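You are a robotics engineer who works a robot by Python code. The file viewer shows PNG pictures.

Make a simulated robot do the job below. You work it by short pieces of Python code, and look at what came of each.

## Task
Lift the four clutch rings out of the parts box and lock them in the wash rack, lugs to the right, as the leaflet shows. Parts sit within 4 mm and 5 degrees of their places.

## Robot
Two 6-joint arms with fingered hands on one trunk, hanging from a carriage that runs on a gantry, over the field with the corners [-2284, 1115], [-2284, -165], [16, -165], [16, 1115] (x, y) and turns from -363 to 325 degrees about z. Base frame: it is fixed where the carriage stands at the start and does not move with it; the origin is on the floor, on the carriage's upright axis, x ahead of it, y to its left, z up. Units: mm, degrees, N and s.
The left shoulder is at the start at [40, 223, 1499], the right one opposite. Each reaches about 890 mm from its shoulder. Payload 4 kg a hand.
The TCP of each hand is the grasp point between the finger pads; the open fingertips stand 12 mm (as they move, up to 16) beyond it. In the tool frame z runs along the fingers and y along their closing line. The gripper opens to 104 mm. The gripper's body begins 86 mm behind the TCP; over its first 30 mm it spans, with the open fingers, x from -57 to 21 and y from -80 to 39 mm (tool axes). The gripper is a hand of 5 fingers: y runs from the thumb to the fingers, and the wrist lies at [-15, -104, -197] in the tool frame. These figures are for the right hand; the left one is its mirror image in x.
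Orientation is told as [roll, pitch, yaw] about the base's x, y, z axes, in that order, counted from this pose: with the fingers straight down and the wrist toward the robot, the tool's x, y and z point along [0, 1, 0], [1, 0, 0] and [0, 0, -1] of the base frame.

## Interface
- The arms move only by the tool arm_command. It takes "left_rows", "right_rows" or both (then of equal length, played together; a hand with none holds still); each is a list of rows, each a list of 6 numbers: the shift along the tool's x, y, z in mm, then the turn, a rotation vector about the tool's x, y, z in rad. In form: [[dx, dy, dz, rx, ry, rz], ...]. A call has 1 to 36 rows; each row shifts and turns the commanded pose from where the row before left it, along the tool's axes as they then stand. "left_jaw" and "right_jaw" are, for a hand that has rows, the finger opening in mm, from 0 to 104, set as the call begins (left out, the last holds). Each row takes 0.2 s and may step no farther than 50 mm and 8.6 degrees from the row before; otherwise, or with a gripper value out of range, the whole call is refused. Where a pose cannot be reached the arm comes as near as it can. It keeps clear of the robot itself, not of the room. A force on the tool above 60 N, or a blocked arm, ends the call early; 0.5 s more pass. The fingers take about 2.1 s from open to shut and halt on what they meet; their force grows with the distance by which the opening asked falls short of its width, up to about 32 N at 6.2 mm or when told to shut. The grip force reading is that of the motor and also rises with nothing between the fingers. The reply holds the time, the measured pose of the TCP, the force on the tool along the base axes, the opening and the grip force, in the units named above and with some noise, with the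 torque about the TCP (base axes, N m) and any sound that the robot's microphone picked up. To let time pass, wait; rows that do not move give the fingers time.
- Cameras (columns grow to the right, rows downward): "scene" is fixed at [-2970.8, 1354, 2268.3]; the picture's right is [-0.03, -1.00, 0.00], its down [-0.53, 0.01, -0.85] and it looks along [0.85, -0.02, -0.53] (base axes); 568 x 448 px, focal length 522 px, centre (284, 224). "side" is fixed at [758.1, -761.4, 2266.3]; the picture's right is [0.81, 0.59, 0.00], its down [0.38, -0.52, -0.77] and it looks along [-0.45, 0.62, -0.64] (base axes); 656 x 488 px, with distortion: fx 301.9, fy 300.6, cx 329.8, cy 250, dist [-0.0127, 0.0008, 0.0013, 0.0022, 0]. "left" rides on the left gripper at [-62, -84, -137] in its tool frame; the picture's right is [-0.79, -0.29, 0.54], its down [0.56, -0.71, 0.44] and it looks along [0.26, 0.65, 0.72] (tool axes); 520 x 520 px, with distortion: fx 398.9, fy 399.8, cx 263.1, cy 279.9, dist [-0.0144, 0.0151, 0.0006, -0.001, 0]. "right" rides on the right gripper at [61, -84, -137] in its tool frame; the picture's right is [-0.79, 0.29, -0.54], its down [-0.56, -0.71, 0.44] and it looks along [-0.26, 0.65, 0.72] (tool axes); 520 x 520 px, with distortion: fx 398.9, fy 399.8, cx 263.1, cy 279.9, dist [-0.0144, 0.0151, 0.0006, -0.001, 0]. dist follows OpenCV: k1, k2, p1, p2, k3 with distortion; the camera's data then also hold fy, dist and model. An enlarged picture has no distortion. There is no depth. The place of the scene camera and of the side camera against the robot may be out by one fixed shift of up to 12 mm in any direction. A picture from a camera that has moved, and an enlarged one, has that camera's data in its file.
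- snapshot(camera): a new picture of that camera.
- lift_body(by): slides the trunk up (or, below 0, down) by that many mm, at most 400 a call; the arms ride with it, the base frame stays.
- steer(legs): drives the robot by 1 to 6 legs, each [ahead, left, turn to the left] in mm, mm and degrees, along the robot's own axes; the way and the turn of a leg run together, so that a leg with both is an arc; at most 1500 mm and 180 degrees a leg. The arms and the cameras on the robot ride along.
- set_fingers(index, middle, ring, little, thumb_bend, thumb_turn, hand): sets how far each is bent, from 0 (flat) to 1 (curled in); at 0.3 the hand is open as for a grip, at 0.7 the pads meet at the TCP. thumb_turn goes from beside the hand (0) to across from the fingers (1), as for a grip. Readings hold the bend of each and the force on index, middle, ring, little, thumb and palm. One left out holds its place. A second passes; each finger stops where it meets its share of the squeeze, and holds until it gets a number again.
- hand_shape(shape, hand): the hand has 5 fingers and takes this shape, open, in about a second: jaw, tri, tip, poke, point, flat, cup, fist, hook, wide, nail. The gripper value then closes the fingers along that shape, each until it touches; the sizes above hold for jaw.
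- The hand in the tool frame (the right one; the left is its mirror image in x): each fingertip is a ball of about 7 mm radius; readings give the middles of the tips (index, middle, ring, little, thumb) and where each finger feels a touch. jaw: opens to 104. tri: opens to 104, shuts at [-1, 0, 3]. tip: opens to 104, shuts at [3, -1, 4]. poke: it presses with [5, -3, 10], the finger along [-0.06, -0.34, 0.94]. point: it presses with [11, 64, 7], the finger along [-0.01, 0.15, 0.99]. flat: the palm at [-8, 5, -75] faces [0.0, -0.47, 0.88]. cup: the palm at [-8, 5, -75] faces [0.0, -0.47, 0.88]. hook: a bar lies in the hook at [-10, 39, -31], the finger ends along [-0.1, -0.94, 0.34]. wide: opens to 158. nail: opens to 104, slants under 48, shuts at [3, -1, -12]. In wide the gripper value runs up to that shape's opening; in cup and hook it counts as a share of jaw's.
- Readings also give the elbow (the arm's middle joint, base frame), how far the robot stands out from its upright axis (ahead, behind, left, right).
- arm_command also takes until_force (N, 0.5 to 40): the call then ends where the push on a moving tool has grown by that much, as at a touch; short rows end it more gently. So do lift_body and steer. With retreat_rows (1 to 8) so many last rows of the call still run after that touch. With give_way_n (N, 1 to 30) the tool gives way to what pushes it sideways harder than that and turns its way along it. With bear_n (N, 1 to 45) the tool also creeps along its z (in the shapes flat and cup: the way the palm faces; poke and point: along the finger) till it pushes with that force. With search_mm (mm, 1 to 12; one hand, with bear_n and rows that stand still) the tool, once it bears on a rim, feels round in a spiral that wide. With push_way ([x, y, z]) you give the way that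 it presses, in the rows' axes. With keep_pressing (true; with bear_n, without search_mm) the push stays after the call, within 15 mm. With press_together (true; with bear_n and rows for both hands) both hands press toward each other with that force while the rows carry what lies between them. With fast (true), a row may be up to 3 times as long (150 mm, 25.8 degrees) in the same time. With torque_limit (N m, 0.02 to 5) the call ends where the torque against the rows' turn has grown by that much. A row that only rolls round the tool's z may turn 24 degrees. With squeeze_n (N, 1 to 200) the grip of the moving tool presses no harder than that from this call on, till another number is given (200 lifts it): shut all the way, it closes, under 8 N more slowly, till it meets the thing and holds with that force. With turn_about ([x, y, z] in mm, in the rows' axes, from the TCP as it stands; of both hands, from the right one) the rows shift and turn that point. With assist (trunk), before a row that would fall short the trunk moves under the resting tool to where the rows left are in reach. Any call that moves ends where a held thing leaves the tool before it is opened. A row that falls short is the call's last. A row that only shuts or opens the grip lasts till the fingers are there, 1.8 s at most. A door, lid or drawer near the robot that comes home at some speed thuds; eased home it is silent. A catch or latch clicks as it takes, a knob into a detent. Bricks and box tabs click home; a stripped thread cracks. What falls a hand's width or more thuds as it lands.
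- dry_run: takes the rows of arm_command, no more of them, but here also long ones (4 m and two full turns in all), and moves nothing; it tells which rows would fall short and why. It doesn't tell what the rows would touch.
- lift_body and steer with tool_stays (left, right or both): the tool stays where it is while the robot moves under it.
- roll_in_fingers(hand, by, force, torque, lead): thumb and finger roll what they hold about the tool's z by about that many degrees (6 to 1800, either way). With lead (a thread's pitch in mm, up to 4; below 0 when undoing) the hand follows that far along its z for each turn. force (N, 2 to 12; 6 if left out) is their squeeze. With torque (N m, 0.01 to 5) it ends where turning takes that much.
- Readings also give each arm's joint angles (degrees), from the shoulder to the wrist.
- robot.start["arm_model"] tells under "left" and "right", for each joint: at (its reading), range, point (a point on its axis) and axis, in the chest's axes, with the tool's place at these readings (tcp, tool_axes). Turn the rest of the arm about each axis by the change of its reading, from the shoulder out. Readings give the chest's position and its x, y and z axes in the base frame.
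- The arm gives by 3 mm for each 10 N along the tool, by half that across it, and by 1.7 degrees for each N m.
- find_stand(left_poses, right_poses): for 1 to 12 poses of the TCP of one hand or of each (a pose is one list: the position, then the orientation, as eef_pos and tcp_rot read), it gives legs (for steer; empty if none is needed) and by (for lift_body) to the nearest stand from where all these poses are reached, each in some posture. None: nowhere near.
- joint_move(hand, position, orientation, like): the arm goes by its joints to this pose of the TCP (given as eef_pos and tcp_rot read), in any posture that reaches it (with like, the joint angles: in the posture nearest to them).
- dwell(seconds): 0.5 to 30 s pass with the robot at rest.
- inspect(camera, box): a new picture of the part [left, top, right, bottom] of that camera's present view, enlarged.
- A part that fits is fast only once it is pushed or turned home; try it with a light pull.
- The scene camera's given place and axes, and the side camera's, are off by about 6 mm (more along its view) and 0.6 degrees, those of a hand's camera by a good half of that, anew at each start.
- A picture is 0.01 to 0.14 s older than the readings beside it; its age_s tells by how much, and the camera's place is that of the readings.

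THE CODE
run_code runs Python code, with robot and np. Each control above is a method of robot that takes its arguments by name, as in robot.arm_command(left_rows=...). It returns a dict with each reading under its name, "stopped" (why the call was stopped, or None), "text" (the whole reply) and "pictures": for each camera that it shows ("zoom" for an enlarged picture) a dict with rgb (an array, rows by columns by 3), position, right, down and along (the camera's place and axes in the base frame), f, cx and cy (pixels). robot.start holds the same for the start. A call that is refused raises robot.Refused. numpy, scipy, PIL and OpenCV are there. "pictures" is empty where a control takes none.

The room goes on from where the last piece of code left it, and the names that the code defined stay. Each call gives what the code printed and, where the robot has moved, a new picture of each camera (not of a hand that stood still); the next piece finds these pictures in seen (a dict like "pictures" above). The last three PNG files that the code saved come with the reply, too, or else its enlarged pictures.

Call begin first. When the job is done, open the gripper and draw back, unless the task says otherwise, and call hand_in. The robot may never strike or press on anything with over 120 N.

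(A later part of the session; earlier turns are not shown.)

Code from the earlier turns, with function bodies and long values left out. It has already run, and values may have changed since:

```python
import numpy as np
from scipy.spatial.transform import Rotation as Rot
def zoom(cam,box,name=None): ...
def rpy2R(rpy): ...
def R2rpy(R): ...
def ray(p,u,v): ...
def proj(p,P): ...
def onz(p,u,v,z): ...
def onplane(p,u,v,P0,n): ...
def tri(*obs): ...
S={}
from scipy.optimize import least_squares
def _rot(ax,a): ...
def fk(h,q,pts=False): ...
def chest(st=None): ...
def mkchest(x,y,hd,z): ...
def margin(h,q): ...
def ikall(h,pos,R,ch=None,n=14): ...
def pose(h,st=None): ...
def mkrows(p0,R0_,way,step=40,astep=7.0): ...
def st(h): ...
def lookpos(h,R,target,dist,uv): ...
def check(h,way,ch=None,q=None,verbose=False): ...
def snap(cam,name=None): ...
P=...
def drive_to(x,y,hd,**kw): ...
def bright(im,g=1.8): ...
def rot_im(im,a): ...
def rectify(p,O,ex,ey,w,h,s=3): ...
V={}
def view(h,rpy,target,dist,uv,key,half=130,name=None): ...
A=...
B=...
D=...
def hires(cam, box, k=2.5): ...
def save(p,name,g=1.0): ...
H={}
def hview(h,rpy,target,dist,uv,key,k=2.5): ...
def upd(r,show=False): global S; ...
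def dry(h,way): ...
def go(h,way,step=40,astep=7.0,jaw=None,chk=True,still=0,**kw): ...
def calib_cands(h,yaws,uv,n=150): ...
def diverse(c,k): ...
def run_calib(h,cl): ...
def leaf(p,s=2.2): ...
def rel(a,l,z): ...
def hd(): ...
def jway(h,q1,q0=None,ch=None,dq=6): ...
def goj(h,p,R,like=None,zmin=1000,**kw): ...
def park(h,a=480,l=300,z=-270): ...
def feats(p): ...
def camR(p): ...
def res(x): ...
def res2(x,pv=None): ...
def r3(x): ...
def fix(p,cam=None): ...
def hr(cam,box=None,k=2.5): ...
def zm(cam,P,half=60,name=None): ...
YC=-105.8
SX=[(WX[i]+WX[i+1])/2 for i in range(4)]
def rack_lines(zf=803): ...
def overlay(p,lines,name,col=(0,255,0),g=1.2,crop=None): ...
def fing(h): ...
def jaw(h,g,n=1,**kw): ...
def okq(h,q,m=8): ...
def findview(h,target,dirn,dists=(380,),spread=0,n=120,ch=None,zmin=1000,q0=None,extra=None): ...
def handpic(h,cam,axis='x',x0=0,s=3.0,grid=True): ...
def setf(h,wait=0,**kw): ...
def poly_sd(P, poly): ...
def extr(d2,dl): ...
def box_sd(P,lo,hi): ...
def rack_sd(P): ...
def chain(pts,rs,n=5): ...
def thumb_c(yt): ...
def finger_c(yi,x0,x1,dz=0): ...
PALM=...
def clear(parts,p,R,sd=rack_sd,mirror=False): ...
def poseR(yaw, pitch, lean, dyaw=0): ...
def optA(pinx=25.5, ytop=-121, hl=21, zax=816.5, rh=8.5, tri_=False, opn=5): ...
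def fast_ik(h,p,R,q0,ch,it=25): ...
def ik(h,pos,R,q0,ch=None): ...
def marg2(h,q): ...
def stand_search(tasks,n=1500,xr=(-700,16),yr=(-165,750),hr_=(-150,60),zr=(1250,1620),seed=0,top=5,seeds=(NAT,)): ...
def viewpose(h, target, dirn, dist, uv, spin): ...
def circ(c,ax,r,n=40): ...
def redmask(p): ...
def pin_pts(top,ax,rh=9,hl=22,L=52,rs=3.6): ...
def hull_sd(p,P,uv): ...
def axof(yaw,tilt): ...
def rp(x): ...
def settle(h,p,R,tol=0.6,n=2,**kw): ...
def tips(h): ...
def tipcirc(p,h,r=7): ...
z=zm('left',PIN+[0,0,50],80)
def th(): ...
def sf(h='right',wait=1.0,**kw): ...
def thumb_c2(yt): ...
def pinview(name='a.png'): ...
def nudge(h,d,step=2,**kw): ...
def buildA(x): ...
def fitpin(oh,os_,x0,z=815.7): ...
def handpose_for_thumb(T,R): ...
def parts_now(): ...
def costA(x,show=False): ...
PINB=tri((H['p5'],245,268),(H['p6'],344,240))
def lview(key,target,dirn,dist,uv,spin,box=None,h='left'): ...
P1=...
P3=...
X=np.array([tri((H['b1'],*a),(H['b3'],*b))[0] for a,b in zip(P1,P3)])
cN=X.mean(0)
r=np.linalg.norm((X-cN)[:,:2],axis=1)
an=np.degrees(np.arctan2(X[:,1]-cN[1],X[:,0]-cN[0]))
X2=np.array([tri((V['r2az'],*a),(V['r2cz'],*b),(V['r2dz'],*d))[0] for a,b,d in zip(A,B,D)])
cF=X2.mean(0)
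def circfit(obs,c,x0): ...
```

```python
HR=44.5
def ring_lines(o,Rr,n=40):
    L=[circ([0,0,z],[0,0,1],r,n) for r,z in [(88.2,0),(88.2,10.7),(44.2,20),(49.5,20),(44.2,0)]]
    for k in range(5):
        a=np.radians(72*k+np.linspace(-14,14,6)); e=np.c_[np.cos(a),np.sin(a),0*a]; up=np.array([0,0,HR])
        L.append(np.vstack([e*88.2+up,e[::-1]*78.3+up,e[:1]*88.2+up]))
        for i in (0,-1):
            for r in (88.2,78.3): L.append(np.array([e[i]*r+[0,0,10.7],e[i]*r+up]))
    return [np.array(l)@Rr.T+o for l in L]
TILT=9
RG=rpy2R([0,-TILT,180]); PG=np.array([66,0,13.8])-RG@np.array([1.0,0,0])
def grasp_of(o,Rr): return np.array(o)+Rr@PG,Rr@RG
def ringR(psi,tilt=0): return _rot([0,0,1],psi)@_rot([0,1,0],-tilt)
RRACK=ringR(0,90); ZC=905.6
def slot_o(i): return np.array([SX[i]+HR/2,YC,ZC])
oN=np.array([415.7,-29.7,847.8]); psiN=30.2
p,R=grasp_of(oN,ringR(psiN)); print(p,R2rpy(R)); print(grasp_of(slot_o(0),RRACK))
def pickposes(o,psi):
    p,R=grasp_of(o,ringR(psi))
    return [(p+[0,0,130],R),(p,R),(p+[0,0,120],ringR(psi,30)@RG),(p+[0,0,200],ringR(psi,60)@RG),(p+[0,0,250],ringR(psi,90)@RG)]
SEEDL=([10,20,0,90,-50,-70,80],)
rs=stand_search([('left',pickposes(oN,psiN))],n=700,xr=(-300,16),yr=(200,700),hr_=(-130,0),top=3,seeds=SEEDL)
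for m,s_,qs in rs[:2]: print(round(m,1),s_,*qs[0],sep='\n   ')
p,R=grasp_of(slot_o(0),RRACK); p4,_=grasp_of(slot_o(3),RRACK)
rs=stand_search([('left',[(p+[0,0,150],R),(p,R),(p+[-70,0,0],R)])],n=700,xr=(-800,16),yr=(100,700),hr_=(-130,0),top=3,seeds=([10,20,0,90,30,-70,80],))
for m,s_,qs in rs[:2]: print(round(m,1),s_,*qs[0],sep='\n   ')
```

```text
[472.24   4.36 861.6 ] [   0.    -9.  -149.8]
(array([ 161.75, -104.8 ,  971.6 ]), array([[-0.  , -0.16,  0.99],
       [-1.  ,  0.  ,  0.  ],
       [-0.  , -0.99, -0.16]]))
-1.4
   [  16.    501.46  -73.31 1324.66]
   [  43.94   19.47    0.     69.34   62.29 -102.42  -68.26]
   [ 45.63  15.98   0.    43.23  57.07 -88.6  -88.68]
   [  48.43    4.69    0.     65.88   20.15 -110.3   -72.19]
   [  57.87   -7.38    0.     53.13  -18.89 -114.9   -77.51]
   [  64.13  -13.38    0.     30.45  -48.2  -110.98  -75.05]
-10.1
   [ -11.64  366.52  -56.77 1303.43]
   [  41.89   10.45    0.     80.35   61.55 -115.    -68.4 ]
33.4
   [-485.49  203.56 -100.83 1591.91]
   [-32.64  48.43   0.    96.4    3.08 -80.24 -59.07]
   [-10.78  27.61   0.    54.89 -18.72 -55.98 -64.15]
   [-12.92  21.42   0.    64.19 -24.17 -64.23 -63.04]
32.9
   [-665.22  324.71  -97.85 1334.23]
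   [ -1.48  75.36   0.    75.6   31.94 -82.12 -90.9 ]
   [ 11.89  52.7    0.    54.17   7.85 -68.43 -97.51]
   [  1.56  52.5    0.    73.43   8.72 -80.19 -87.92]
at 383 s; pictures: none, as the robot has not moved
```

```python
WR=np.array([15,-104,-197.])
def pickposes(o,psi,up=(70,130,170),dpsi=(0,0,0),sh=(0,0,0)):
    p,R=grasp_of(o,ringR(psi)); w=p+R@WR; out=[(p+[0,0,90],R),(p,R)]; e=np.array([np.cos(np.radians(psi)),np.sin(np.radians(psi)),0])
    for t,u,d,s_ in zip((30,60,90),up,dpsi,sh):
        R2=ringR(psi+d,t)@RG; out.append((w+[0,0,u]-e*s_-R2@WR,R2))
    return out
for kw in [dict(),dict(up=(70,90,90)),dict(up=(70,90,90),dpsi=(5,15,20)),dict(up=(70,90,90),dpsi=(0,-10,-20)),dict(up=(70,90,90),sh=(20,40,60))]:
    pp=pickposes(oN,psiN,**kw)
    rs=stand_search([('left',pp)],n=500,xr=(-200,16),yr=(200,700),hr_=(-130,-20),top=2,seeds=([30,20,0,70,60,-90,-70],))
    print(kw,[a[0].round() for a in pp[2:]])
    for m,s_,qs in rs[:1]: print(round(m,1),s_,*qs[0],sep='\n   ')
```

```text
{} [array([565.,  58., 889.]), array([663., 116., 965.]), array([ 742.,  161., 1076.])]
33.2
   [ -21.31  224.26  -82.84 1523.94]
   [-20.07  52.99   0.    82.18 107.18 -61.86 -98.09]
   [  -3.34   38.59    0.     54.71   95.51  -70.77 -113.38]
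   [-16.61  44.47   0.    76.78  65.94 -61.79 -85.33]
   [-25.61  51.33   0.    86.49  38.49 -67.74 -64.03]
   [-32.77  58.62   0.    89.91  18.28 -80.68 -51.68]
{'up': (70, 90, 90)} [array([565.,  58., 889.]), array([663., 116., 925.]), array([742., 161., 996.])]
40.2
   [ -29.57  200.    -76.93 1504.16]
   [-15.53  51.67   0.    85.12 101.95 -67.97 -94.9 ]
   [  -1.69   37.83    0.     60.27   90.55  -74.82 -109.79]
   [-12.44  43.31   0.    79.44  62.49 -68.23 -86.69]
   [-13.84  42.53   0.    78.9   30.36 -70.98 -75.8 ]
   [-12.61  40.9    0.    71.98  -0.78 -74.43 -68.74]
{'up': (70, 90, 90), 'dpsi': (5, 15, 20)} [array([565.,  56., 889.]), array([646., 131., 925.]), array([698., 205., 996.])]
32.9
   [  -0.03  200.    -86.18 1552.61]
   [ -28.47   52.89    0.     82.4   112.75  -54.87 -104.1 ]
   [  -9.28   37.98    0.     52.91  101.04  -66.22 -118.86]
   [-24.62  43.78   0.    77.26  67.91 -52.3  -80.29]
   [-27.22  43.1    0.    77.8   34.95 -62.26 -51.73]
   [-26.18  41.46   0.    72.97  12.58 -81.07 -42.36]
{'up': (70, 90, 90), 'dpsi': (0, -10, -20)} [array([565.,  58., 889.]), array([672., 103., 925.]), array([768., 105., 996.])]
44.0
   [ -11.94  200.    -77.88 1490.91]
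   [-21.45  55.62   0.    91.85 105.11 -62.01 -92.02]
   [  -8.54   39.98    0.     70.38   93.07  -71.   -104.31]
   [-18.36  46.07   0.    86.93  63.73 -66.06 -80.72]
   [-19.76  45.24   0.    86.21  31.37 -69.54 -79.37]
   [-18.41  43.27   0.    78.84  -2.72 -64.42 -77.76]
{'up': (70, 90, 90), 'sh': (20, 40, 60)} [array([547.,  48., 889.]), array([629.,  96., 925.]), array([690., 131., 996.])]
31.3
   [-132.97  273.55  -85.1  1391.84]
   [ -15.39   72.82    0.     71.28  127.47  -71.85 -100.65]
   [   2.82   54.75    0.     52.15  105.43  -81.92 -107.76]
   [-13.72  64.7    0.    74.98  85.81 -68.12 -85.17]
   [-17.23  64.28   0.    79.56  53.47 -72.76 -70.11]
   [-14.48  59.22   0.    76.77  20.04 -83.74 -66.24]
at 383 s; pictures: none, as the robot has not moved
```

```python
park('left',z=-280)
upd(robot.lift_body(by=1500-S['chest position'][2]))
drive_to(-10,440,-78); drive_to(-10,215,-78); st('left'); st('right')
upd(robot.hand_shape(shape='tri',hand='left'))
p,R=grasp_of(oN,ringR(psiN))
q,e=ik('left',p+[0,0,170],R,[-20,55,0,90,105,-62,-92]); print(q,e)
way=jway('left',q); print(np.array([w[0] for w in way]).round())
```

```text
base [-12.8, 437.9, -78.2] [-10.6, 438.4, 1500.6]
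base [-8.9, 216.8, -77.9] [-11.4, 217.4, 1501.2]
left t 388.9 pos [383.0, -190.4, 1220.3] rpy [0.5, -19.7, -77.9] F [-0.3, 0.3, -0.5] M [0.02, 0.02, 0.02] gap 103.7 ff [0.0, 0.0, 0.0, 0.0, 0.0, 0.1] q [0.8, 11.6, 0.0, 135.6, 6.1, -79.2, 8.3]
right t 388.9 pos [-205.4, -317.9, 1222.4] rpy [-0.1, -20.2, -78.0] F [0.3, -0.4, -0.1] M [-0.02, 0.01, 0.01] gap 98.6 ff [0.1, 0.0, 0.0, 0.0, 0.0, 0.0] q [1.1, 12.4, 0.0, 135.6, 7.1, -79.0, 8.9]
[-28.49  72.03   0.   101.65 118.71 -51.8  -88.27] 0.00833201543150913
[[ 380. -187. 1197.]
 [ 379. -183. 1175.]
 [ 378. -176. 1153.]
 [ 379. -166. 1132.]
 [ 380. -155. 1113.]
 [ 382. -143. 1095.]
 [ 384. -130. 1078.]
 [ 387. -115. 1064.]
 [ 392. -100. 1052.]
 [ 396.  -85. 1041.]
 [ 402.  -71. 1033.]
 [ 408.  -57. 1027.]
 [ 415.  -44. 1023.]
 [ 423.  -31. 1021.]
 [ 431.  -21. 1020.]
 [ 441.  -12. 1021.]
 [ 450.   -4. 1023.]
 [ 461.    1. 1027.]
 [ 472.    4. 1032.]]
at 390 s; pictures: scene, right, left, side
```

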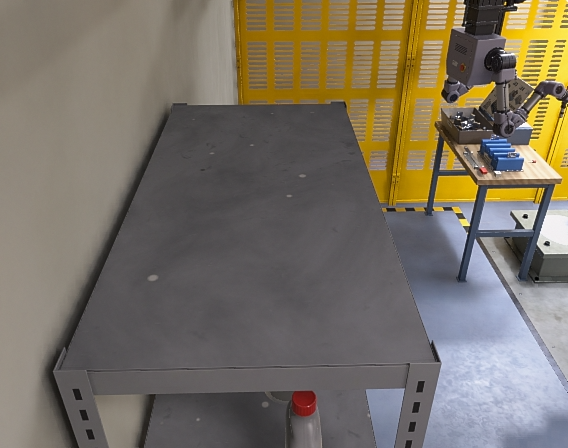

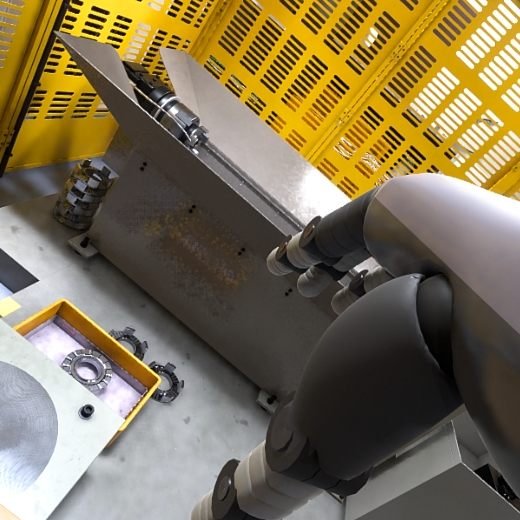

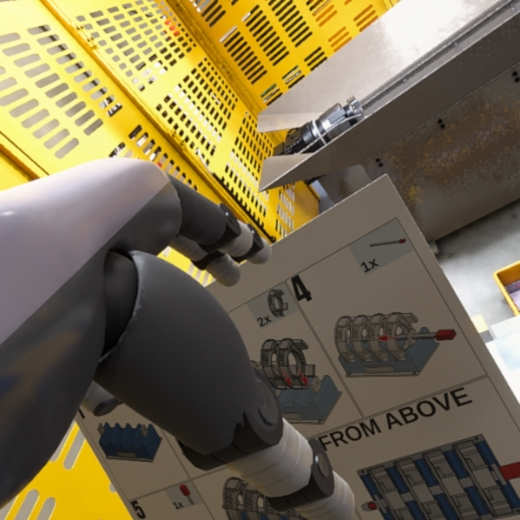

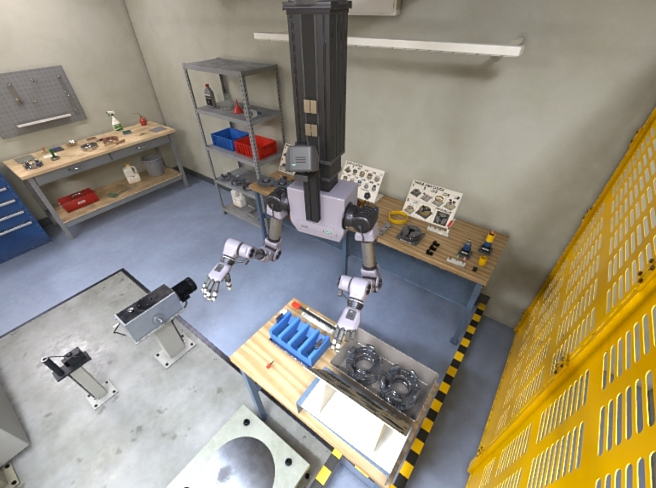

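```python
LN2=np.array([-0.018,0.864,0.503]); LP=np.array([540,-277.4,1067.8])
go('left',(np.array([500,-90,1170.]),rpy2R([0,-15,-95])),jaw=62)
p,R=grasp_of(oN,ringR(psiN)); q,e=ik('left',p+[0,0,150],R,[-20,55,0,90,105,-62,-92])
P=np.array([w[0] for w in jway('left',q)]); print(((P-LP)@LN2).min(),P[:,2].min())
goj('left',p+[0,0,150],R,like=q,zmin=985); go('left',(p+[0,0,90],R),step=20); settle('left',p+[0,0,90],R); st('left'); fing('left')
z=hr('left',[150,150,520,520],2); save(overlay(z,ring_lines(oN,ringR(psiN))+tipcirc(z,'left'),None),'a.png')
```

```text
Traceback (most recent call last):
  File "code82", line 3, in <module>
    go('left',(np.array([500,-90,1170.]),rpy2R([0,-15,-95])),jaw=62)
    ~~^^^^^^^^^^^^^^^^^^^^^^^^^^^^^^^^^^^^^^^^^^^^^^^^^^^^^^^^^^^^^^
  File "code26", line 11, in go
    if t: raise Exception(t)
          ^^^^^^^^^^^^^^^^^^
Exception: left hand would fall short: row 2 (row 2: the arm can't take that pose from this posture; short by 82.0 mm and 8.0 degrees; the last pose is in reach with the trunk moved by 100.0 mm; with assist the robot looks for a place from which the rows are in reach)
at 390 s; pictures: scene, side
```

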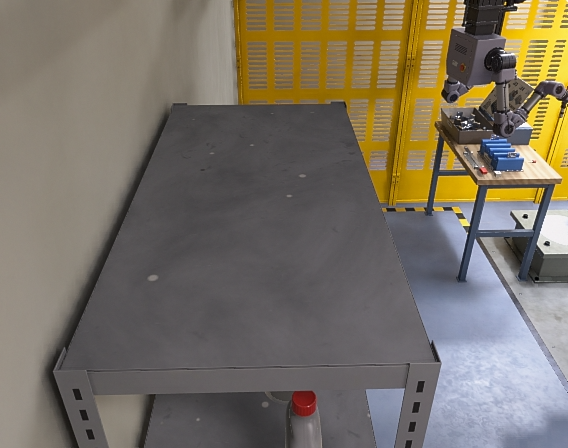

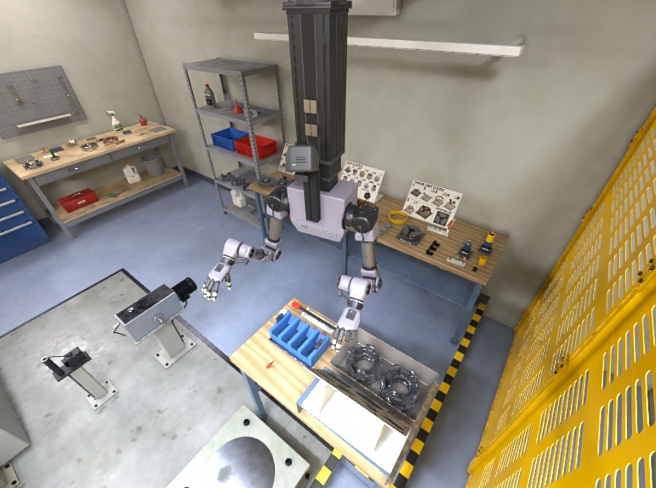

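```python
LEY=np.cross(LN2,[1,0,0]); LEY/=np.linalg.norm(LEY); LEY*=np.sign(LEY[2]); LEX=np.cross(LEY,LN2); LEX*=np.sign(LEX[0])
def box_wall_sd(P):
    k=np.clip((913-P[:,2])/110,0,1)*8
    dx=np.abs(P[:,0]-518)-(220-k); dy=np.abs(P[:,1]+28.5)-(126.5-k)
    d2=np.where((dx>0)&(dy>0),np.hypot(dx,dy),np.maximum(dx,dy))
    return extr(np.abs(d2)-1.5,P[:,2]-914)
def leaf_sd(P):
    Q=np.c_[(P-LP)@LEX,(P-LP)@LEY,(P-LP)@LN2]
    return np.minimum(box_sd(Q,[-225,-160,-8],[215,175,0]),box_sd(P,[305,-400,790],[760,-185,935]))
def bench_sd(P): return box_sd(P,[-194,-400,760],[765,112,800])
def bar_sd(P): return box_sd(P,[-125,25,790],[265,80,838])
def ring_sd(P,o,Rr):
    Q=(P-o)@Rr; r=np.hypot(Q[:,0],Q[:,1]); a=(np.degrees(np.arctan2(Q[:,1],Q[:,0]))+36)%72-36
    def rect(r0,r1,z0,z1): return extr(np.maximum(r0-r,r-r1),np.maximum(z0-Q[:,2],Q[:,2]-z1))
    return np.minimum(np.minimum(rect(44.2,88.2,0,10.7),rect(44.2,49.5,0,20)),extr(rect(78.3,88.2,0,HR),np.radians(np.abs(a)-14)*r))
RINGS={'Nt':(oN,ringR(psiN)),'Nb':(oN-[0,0,HR],ringR(0)),'Ft':(np.array([612.4,-28,847.8]),ringR(67.2)),'Fb':(np.array([612.4,-28,803.3]),ringR(0))}
def env(P,skip=()):
    d={'box':box_wall_sd(P),'leaflet':leaf_sd(P),'bench':bench_sd(P),'rack':rack_sd(P),'bar':bar_sd(P),'fence':1120-P[:,0]}
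    for k,(o,Rr) in RINGS.items(): d[k]=ring_sd(P,o,Rr)
    return {k:v for k,v in d.items() if k not in skip}
CURL=np.vstack([chain([(-26,-7,-55),(-26,-3,-40),(-27,22,-38),(-29,33,-79)],[7,8,8.5,9],3),chain([(-42,-10,-62),(-43,-3,-48),(-45,18,-48),(-46,27,-81)],[7,7.5,8,8],3)])
BODY=np.vstack([PALM,[(x,y,z,14) for x in (-40,-15,8) for y,z in [(20,-92),(-15,-108),(-50,-122)]],[(-15,-70,-140,38),(-15,-104,-197,62),(61,-84,-137,27),(30,-88,-150,15)]])
def handmodel(h,gap=None,shape=None):
    gap=S[h+'_finger_gap'] if gap is None else gap; shape=shape or S[h+'_shape']; y=gap/2+7
    m=finger_c(y,-10,-10); m[5:12,1]+=np.array([2,3,4,5,6,7,6])
    parts=[thumb_c(-y-0.7),finger_c(y,8,12),BODY]
    parts+= [m,CURL] if shape in ('tri',) else ([CURL,CURL[:10]+[16,3,4,0]] if shape in ('tip','nail') else [m,finger_c(y,-30,-29,-4),finger_c(y,-52,-46,-15)])
    c=np.vstack(parts).astype(float)
    if h=='left': c[:,0]*=-1
    return c
def clearance(h,p,R,q=None,ch=None,held=None,skip=(),**kw):
    c=handmodel(h,**kw)
    if held is not None: c=np.vstack([c,held])
    P=c[:,:3]@R.T+p; r=c[:,3]
    if q is not None:
        cc,C=ch or chest(); J=fk(h,q,True)[2]@C.T+cc
        a=chain([J[3],J[4],J[5]],[62,52,55],4); P=np.vstack([P,a[:,:3]]); r=np.r_[r,a[:,3]]
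    d={k:(v-r) for k,v in env(P,skip).items()}; k=min(d,key=lambda k:d[k].min()); i=d[k].argmin()
    return round(float(d[k][i]),1),k,(R.T@(P[i]-p)).round().tolist()
def pathclear(h,way,held=None,skip=(),q=None,ch=None,start=None,**kw):
    q=np.array(S[h+'_joint angles']) if q is None else q; p,R=start or pose(h); out=[]; mm=999; we=0
    for row in mkrows(p,R,way,20,5):
        p=p+R@np.array(row[:3]); R=R@Rot.from_rotvec(row[3:]).as_matrix(); q,e=ik(h,p,R,q,ch); mm=min(mm,marg2(h,q)); we=max(we,e)
        out.append(clearance(h,p,R,q,ch,held,skip,**kw)+(p.round().tolist(),))
    return min(out,key=lambda a:a[0]),round(float(mm),1),round(float(we),1)
def qway(h,qs):
    way=[]; q0=np.array(S[h+'_joint angles'])
    for q in qs: way+=jway(h,q,q0); q0=np.array(q,float)
    return way
def gos(h,way,minc=25,held=None,skip=(),step=48,astep=8.4,**kw):
    if isinstance(way,tuple): way=[way]
    c=pathclear(h,way,held,skip); print('clear',c)
    if c[0][0]<minc: raise Exception('too close')
    return go(h,way,step=step,astep=astep,**kw)
p,R=grasp_of(oN,ringR(psiN)); q,e=ik('left',p+[0,0,150],R,[-20,55,0,90,105,-62,-92])
gos('left',qway('left',[[-20,30,0,135,35,-70,-15],q]),jaw=62)
go('left',(p+[0,0,90],R),step=20); settle('left',p+[0,0,90],R); st('left'); fing('left')
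print(pathclear('left',[(p,R)]),pathclear('left',[(p,R)],skip=('Nt',)))
z=hr('left',[150,150,520,520],2); save(overlay(z,ring_lines(oN,ringR(psiN))+tipcirc(z,'left'),None),'a.png')
```

```text
clear ((90.6, 'box', [-8.0, 59.0, 4.0], [391.0, -18.0, 1006.0]), 8.5, 0.0)
left t 398.8 pos [473.1, 4.5, 953.7] rpy [0.2, -9.2, -149.7] F [0.5, -0.7, -0.1] M [0.0, 0.02, 0.0] gap 61.8 ff [0.1, 0.0, 0.0, 0.0, 0.0, 0.0] q [-17.5, 52.0, 0.0, 89.5, 101.2, -65.0, -91.1]
tri gap 61.8 bend [0.46, 0.46, 0.95, 0.96, 0.46, 1.0] 
    [[-9.0, 38.1, 4.2], [9.8, 38.0, 4.1], [26.2, -6.6, -55.2], [41.7, -9.3, -62.5], [-0.9, -39.0, 3.7]]
((2.3, 'Nt', [26.0, -3.0, -40.0], [472.0, 4.0, 862.0]), 42.5, 0.0) ((14.7, 'Ft', [-1.0, -47.0, -39.0], [472.0, 4.0, 862.0]), 42.5, 0.0)
at 399 s; pictures: scene, left, side, a.png
```

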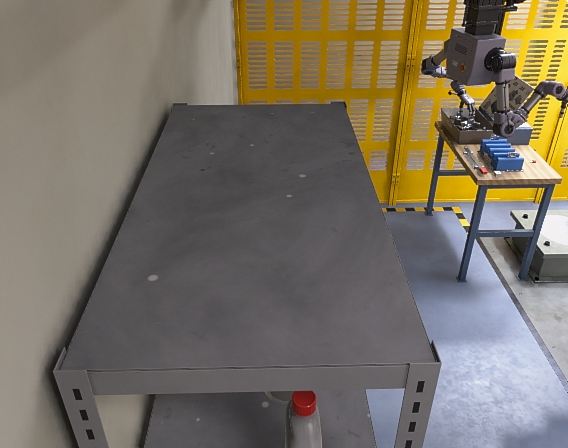

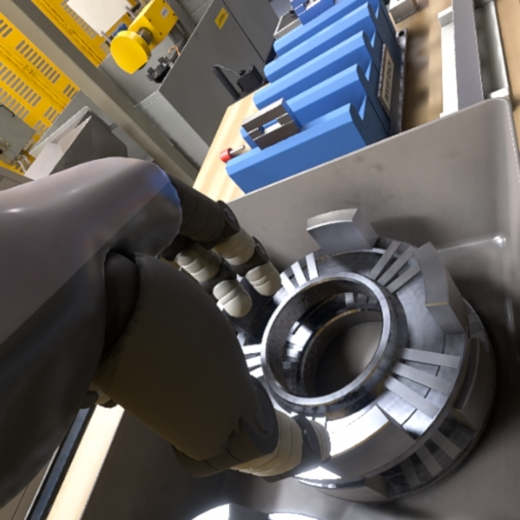

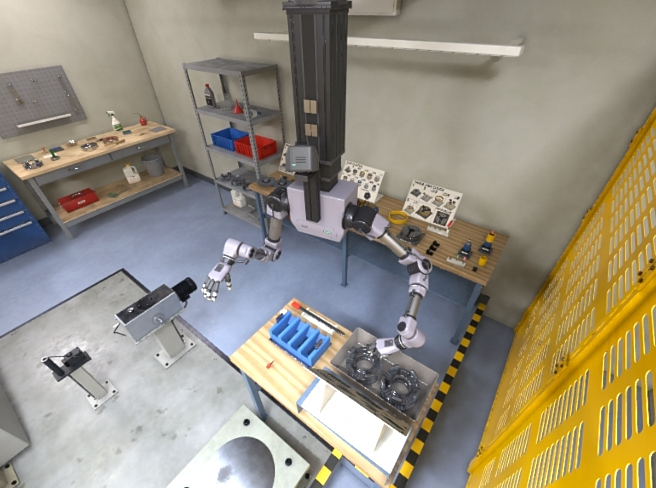

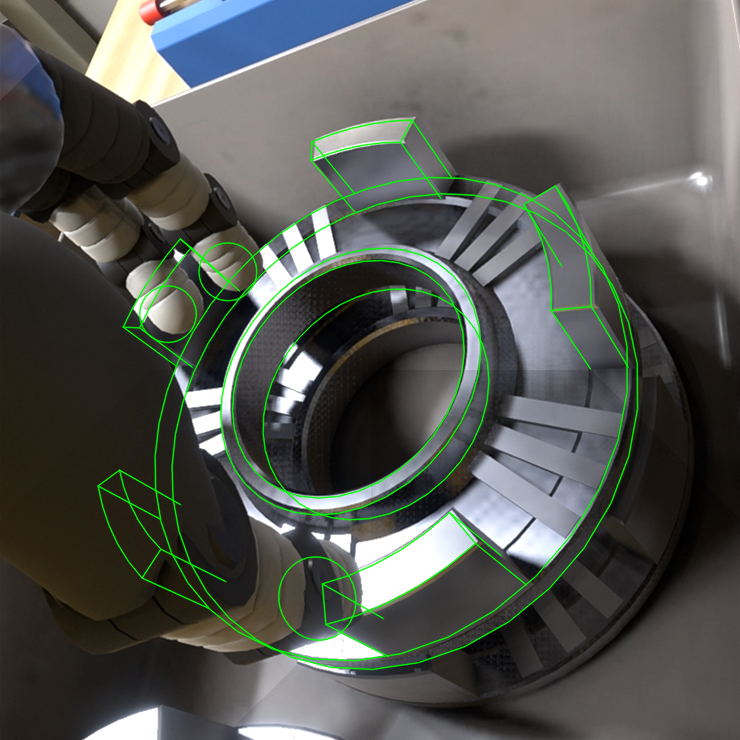

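```python
def stt(h):
    st(h); print('   tips',S[h+'_fingertips'],'grip',S[h+'_grip_force'],'meanF',S.get(h+'_mean force'))
upd(robot.dwell(seconds=1)); F0=np.array(S['left_mean force']); print(F0)
go('left',(p+[0,0,30],R),step=8,until_force=5,squeeze_n=200); e=p+[0,0,30]-pose('left')[0]; print(e)
go('left',(p,R),step=3,until_force=5,still=2); stt('left')
jaw('left',0,n=8); stt('left')
z=hr('left',[150,150,520,520],2); save(overlay(z,ring_lines(oN,ringR(psiN)),None),'a.png')
```

```text
[ 0.27 -0.22 -0.13]
[ 1.24 -0.24  0.9 ]
left t 405.2 pos [472.0, 4.6, 861.2] rpy [-0.4, -8.8, -149.8] F [1.3, 0.3, -0.1] M [0.02, -0.02, 0.01] gap 61.8 ff [0.0, 0.0, 0.1, 0.0, 0.1, 0.0] q [-4.4, 37.4, 0.0, 66.1, 89.8, -72.5, -104.9]
   tips [[-9.0, 38.1, 4.2], [9.8, 38.0, 4.1], [26.2, -6.6, -55.2], [41.7, -9.3, -62.5], [-0.9, -39.0, 3.7]] grip 0.1 meanF [-0.4, -0.1, 0.58]
  >> left_touch: [[-8.8, 23.7, 3.6], [11.3, 22.4, 2.6], -, -, [0.5, -23.7, 3.5]]
left t 408.2 pos [472.9, 5.3, 862.0] rpy [-0.5, -8.5, -149.6] F [1.5, 1.5, 0.5] M [0.15, -0.11, 0.08] gap 35.4 ff [15.6, 14.9, 0.0, 0.1, 32.5, 0.0] q [-4.5, 37.4, 0.0, 66.4, 89.5, -72.3, -104.4]
   tips [[-7.3, 27.3, 3.8], [10.5, 25.9, 4.2], [27.1, -5.4, -66.0], [43.6, -7.5, -71.9], [0.3, -29.3, 3.1]] grip 32.3 meanF [-0.03, 0.42, 0.03]
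at 408 s; pictures: scene, left, side, a.png
```

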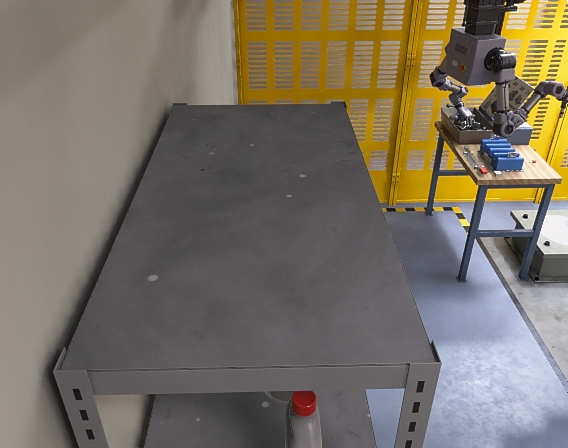

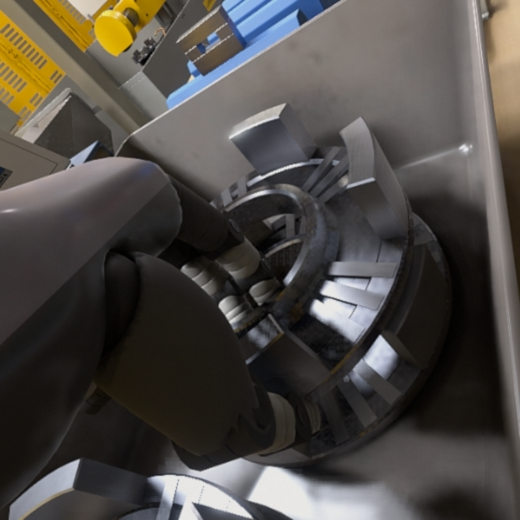

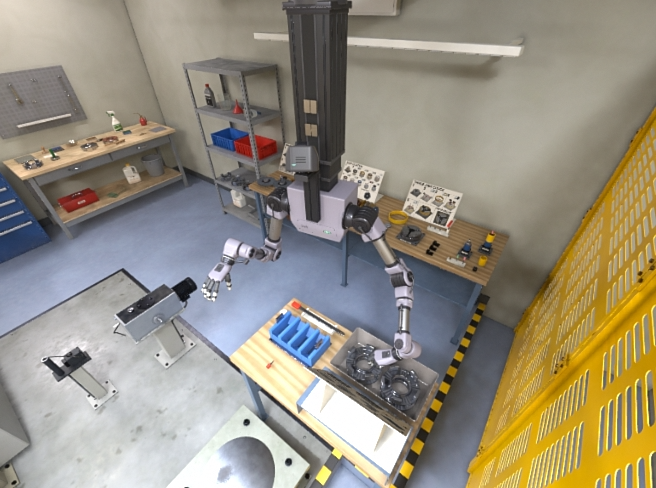

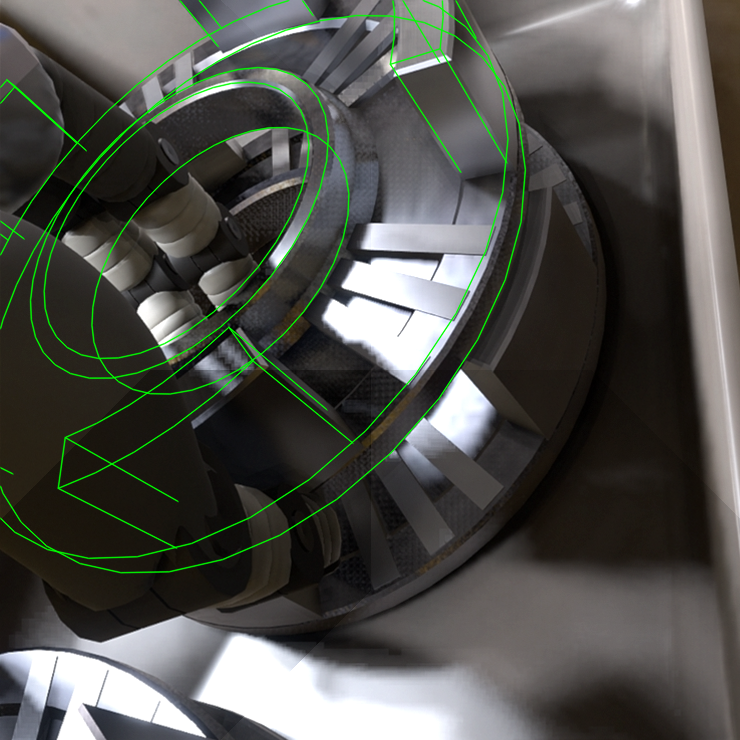

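```python
nudge('left',[0,0,14],step=3,still=4); stt('left')
t,Rt=pose('left'); Rr=Rt@RG.T; o=t-Rr@PG
z=hr('left',[150,50,520,520],2); save(overlay(z,ring_lines(o,Rr),None),'a.png')
```

```text
>> left_touch: [[-8.4, 22.6, 3.2], [11.8, 22.0, 3.5], -, -, [1.6, -24.8, 3.9]]
!! off by 6.3
left t 410.1 pos [471.3, 4.0, 870.0] rpy [-0.4, -8.1, -149.8] F [-1.6, -2.0, -14.3] M [0.32, -0.43, 0.15] gap 33.8 ff [18.3, 15.6, 0.0, 0.0, 30.8, 0.1] q [-6.3, 38.5, 0.0, 70.2, 89.7, -71.7, -102.0]
   tips [[-7.3, 27.3, 3.8], [10.5, 25.9, 4.2], [27.1, -5.4, -66.0], [43.6, -7.5, -71.9], [0.3, -29.3, 3.1]] grip 31.9 meanF [-0.25, -1.07, -14.61]
at 410 s; pictures: scene, left, side, a.png
```

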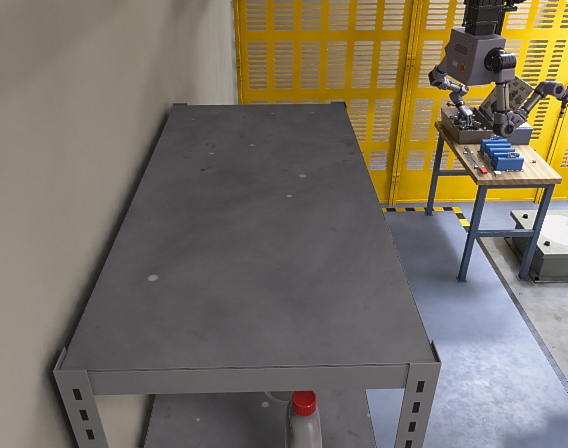

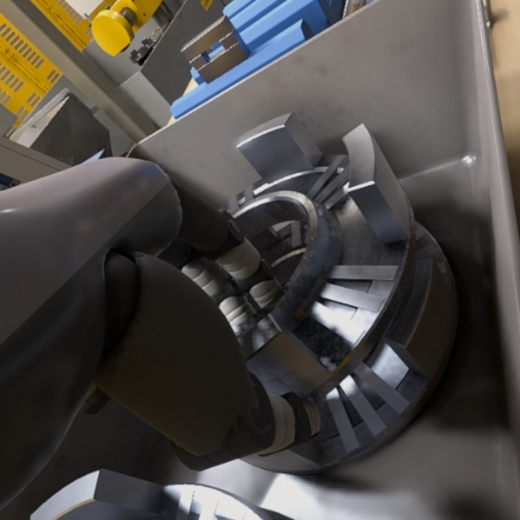

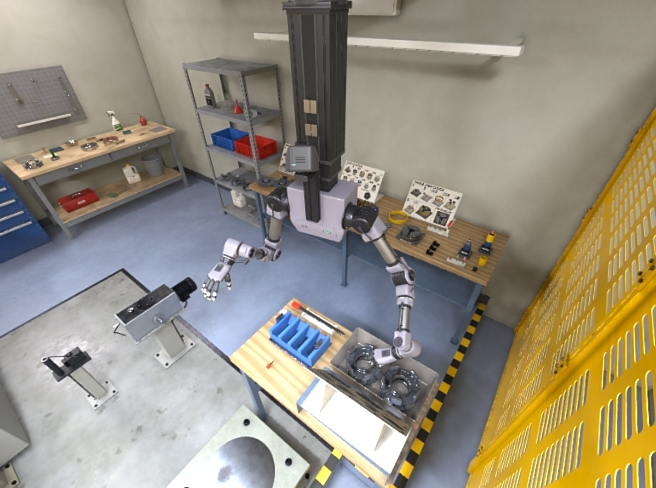

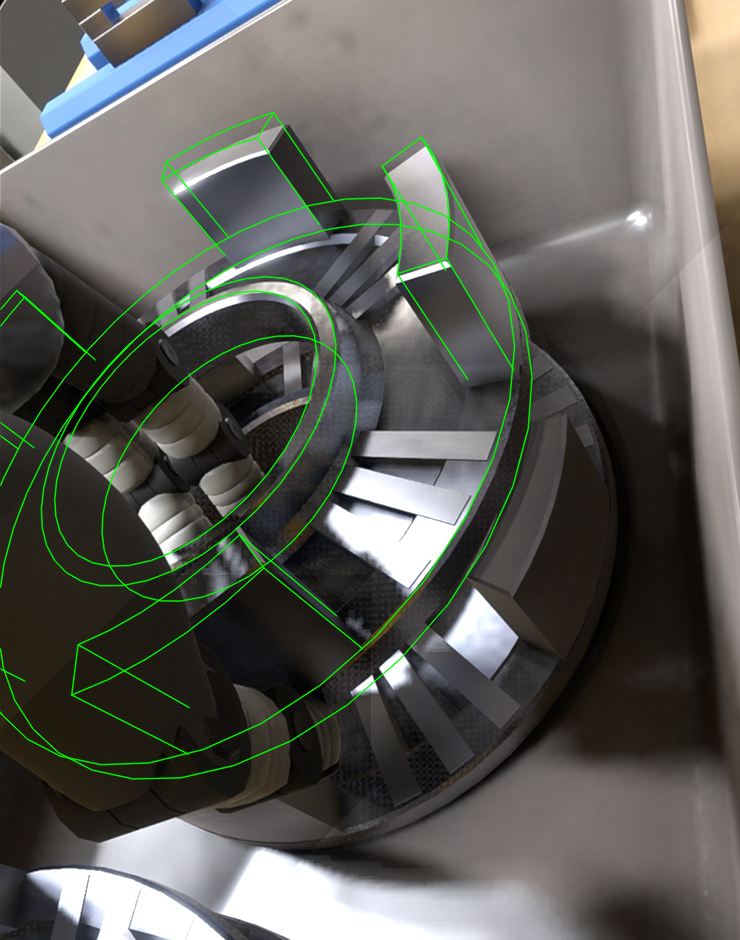

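```python
def ring_samples():
    out=[]
    for a in np.radians(np.arange(0,360,6)):
        for z in (1,9.7): out.append((87.2*np.cos(a),87.2*np.sin(a),z,1))
    for k in range(5):
        for a in np.radians(72*k+np.array([-13.3,-6,0,6,13.3])):
            for r_,z in ((87.2,HR-1),(79.3,HR-1),(87.2,28)): out.append((r_*np.cos(a),r_*np.sin(a),z,1))
    return np.array(out)
RS=ring_samples()
def held_pts(PG_=None,RG_=None):
    PG_=PG if PG_ is None else PG_; RG_=RG if RG_ is None else RG_
    return np.c_[(RS[:,:3]-PG_)@RG_,RS[:,3]]
oNb=oN-[0,0,HR]
save(np.hstack([overlay(z,ring_lines(oNb,ringR(76)),None)[200:,200:],np.pad(overlay(H['b3'],ring_lines(oNb,ringR(76)),None)[10:],((0,0),(0,0),(0,0)))]),'a.png')
def pivot_pose(o,psi,t,inward=0,up=0,extra=0):
    Rr0=ringR(psi); piv=np.array(o)+Rr0@np.array([-88.2+inward,0,up]); Rr=ringR(psi,t)
    return piv+Rr@(PG+[88.2,0,0]),ringR(psi,t+extra)@RG
q=np.array(S['left_joint angles'])
for t_,i_,u_ in [(5,2,0),(15,4,0),(25,4,0),(35,4,0),(40,4,0),(45,10,12),(60,25,40),(75,45,75),(90,70,100)]:
    p_,R_=pivot_pose(oN,psiN,t_,i_,u_); q,e=ik('left',p_,R_,q); print(t_,p_,q,round(e,1),clearance('left',p_,R_,q,held=held_pts(),skip=('Nt','Nb'),gap=42))
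```

```text
5 [472.42   4.47 874.99] [ -8.26  38.6    0.    75.33  84.61 -69.78 -96.94] 0.0 (19.7, 'Ft', [45.0, -11.0, 11.0])
15 [468.07   1.94 901.04] [-12.95  38.54   0.    90.15  69.9  -69.59 -80.87] 0.0 (19.9, 'box', [-43.0, 144.0, -7.0])
25 [458.17  -3.83 925.47] [-13.38  34.4    0.    99.95  53.1  -76.82 -69.28] 0.0 (13.1, 'box', [-43.0, 144.0, -7.0])
35 [444.75 -11.63 947.55] [-10.56  25.9    0.   105.35  35.39 -88.63 -64.93] 0.0 (6.2, 'box', [-50.0, 140.0, -8.0])
40 [436.85 -16.23 957.49] [ -8.42  20.33   0.   106.36  25.69 -94.47 -65.55] 0.0 (2.7, 'box', [-50.0, 140.0, -8.0])
45 [433.41 -18.23 978.59] [  -6.54   16.22    0.    108.45   17.31 -100.78  -66.41] 0.0 (5.3, 'box', [-50.0, 140.0, -8.0])
60 [ 416.88  -27.86 1028.24] [  -0.05    1.42    0.    107.17  -12.79 -111.06  -75.99] 0.0 (13.2, 'box', [-43.0, 144.0, -7.0])
75 [ 400.83  -37.2  1075.32] [   4.49   -9.49    0.    101.56  -39.95 -111.71  -83.62] 0.0 (37.8, 'box', [-33.0, 149.0, -6.0])
90 [ 387.54  -44.93 1102.  ] [   6.31  -15.37    0.     92.56  -59.81 -108.47  -83.42] 0.0 (60.9, 'box', [-43.0, 144.0, -7.0])
at 410 s; pictures: a.png
```

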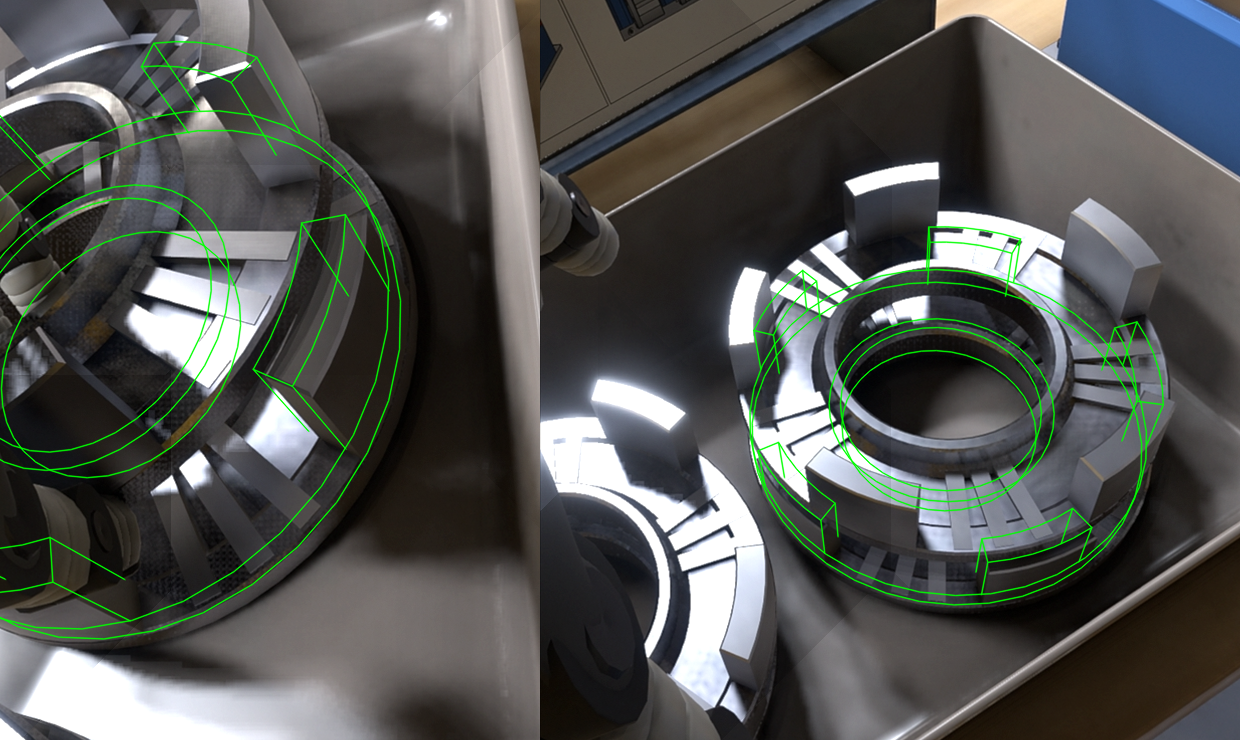

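```python
way=[pivot_pose(oN,psiN,t_,i_,0,1.5) for t_,i_ in [(6,3),(10,6),(15,7),(20,7),(25,7),(30,7)]]
go('left',way,step=8,astep=3,still=3); stt('left')
def ring_in_hand(PG_=None,RG_=None):
    t,Rt=pose('left'); Rr=Rt@(RG if RG_ is None else RG_).T; return t-Rr@(PG if PG_ is None else PG_),Rr
z=hr('left',[150,50,520,520],2); save(overlay(z,ring_lines(*ring_in_hand()),None),'a.png')
zm('side',oN,45,'b.png');
```

```text
>> left_touch: [[-9.3, 23.5, 2.7], [10.5, 22.8, 3.5], -, -, [-0.3, -23.2, 4.2]]
!! off by 6.4
left t 413.4 pos [454.3, -5.2, 943.2] rpy [0.3, 21.8, -150.0] F [0.7, -0.2, -12.1] M [0.19, -0.18, -0.02] gap 33.4 ff [18.7, 17.6, 0.0, 0.0, 28.0, 0.1] q [-13.1, 31.4, 0.0, 105.0, 44.1, -83.0, -65.2]
   tips [[-8.7, 27.5, 4.8], [10.0, 27.3, 4.4], [27.1, -5.4, -66.0], [43.6, -7.5, -71.9], [0.1, -28.9, 2.3]] grip 31.6 meanF [0.03, 0.5, -13.0]
at 413 s; pictures: scene, left, side, a.png, b.png
```

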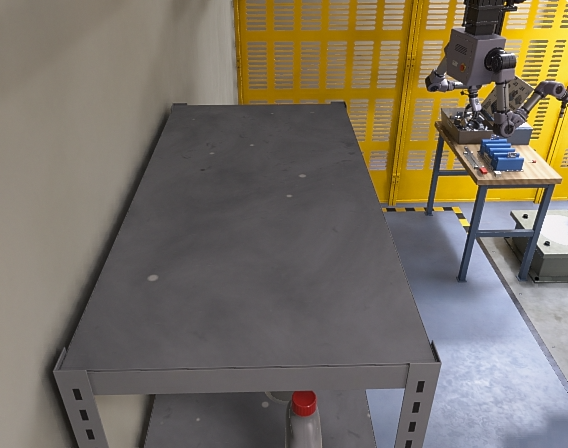

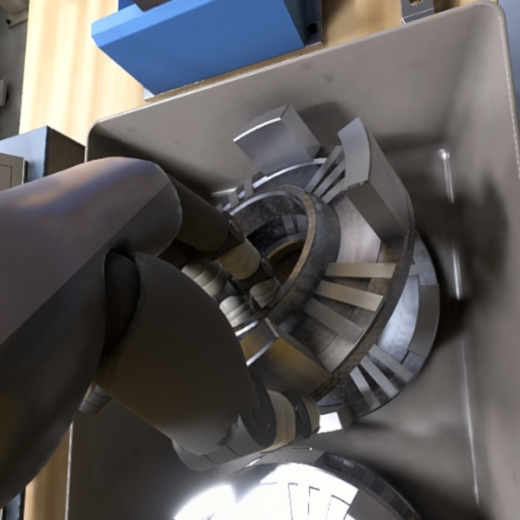

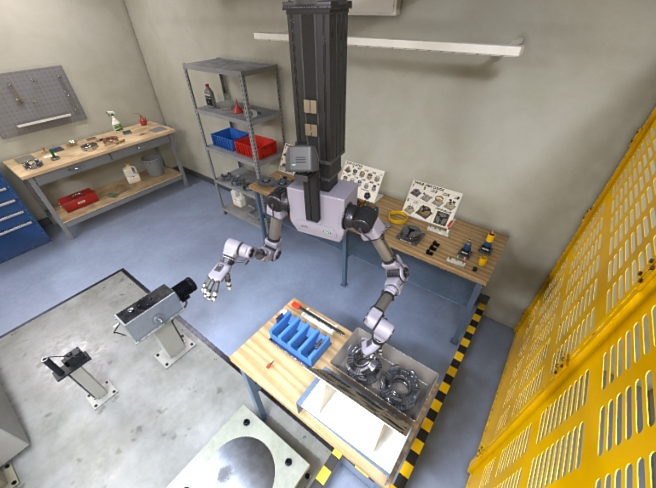

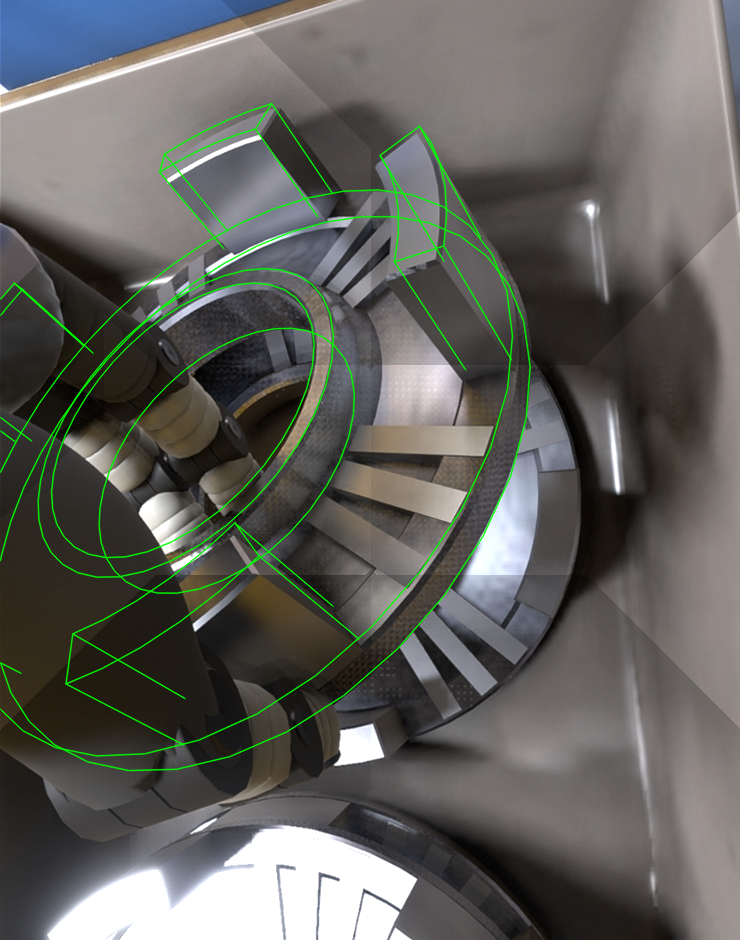

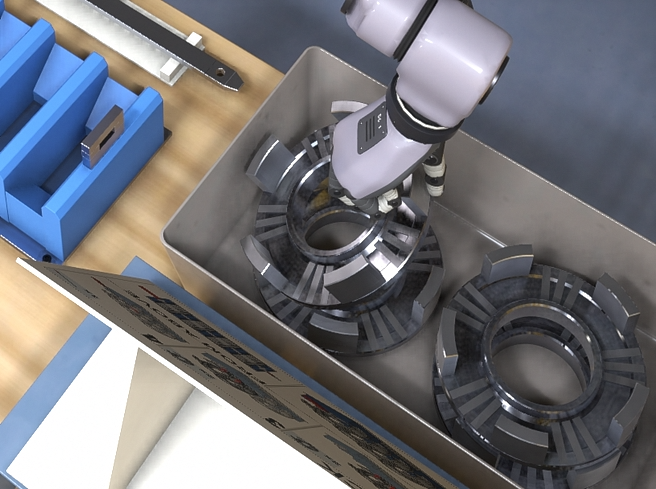

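```python
e_=np.array([np.cos(np.radians(psiN)),np.sin(np.radians(psiN)),0])
p,R=pose('left'); R2=ringR(psiN,38)@RG
go('left',(p+e_*4+[0,0,38],R2),step=6,astep=3,still=3,chk=False); stt('left')
z=hr('left',[150,50,520,520],2); save(overlay(z,ring_lines(*ring_in_hand()),None),'a.png')
```

```text
STOPPED stopped in row 5 (left hand): the held thing left the tool; the commanded pose is now the measured one
  >> stopped in row 5 (left hand): the held thing left the tool; the commanded pose is now the measured one
left t 414.8 pos [455.9, -6.4, 965.3] rpy [0.5, 24.8, -149.7] F [-0.1, 0.1, -0.6] M [-0.03, 0.0, -0.01] gap 9.1 ff [0.0, 0.0, 0.0, 0.0, 0.0, 0.0] q [-12.9, 31.6, 0.0, 108.9, 41.4, -87.2, -62.1]
   tips [[-5.5, 7.6, 2.1], [10.0, 1.4, -1.4], [27.1, -5.4, -66.0], [43.6, -7.5, -71.9], [-1.2, 1.1, -2.5]] grip 32.1 meanF None
at 415 s; pictures: scene, left, side, a.png
```

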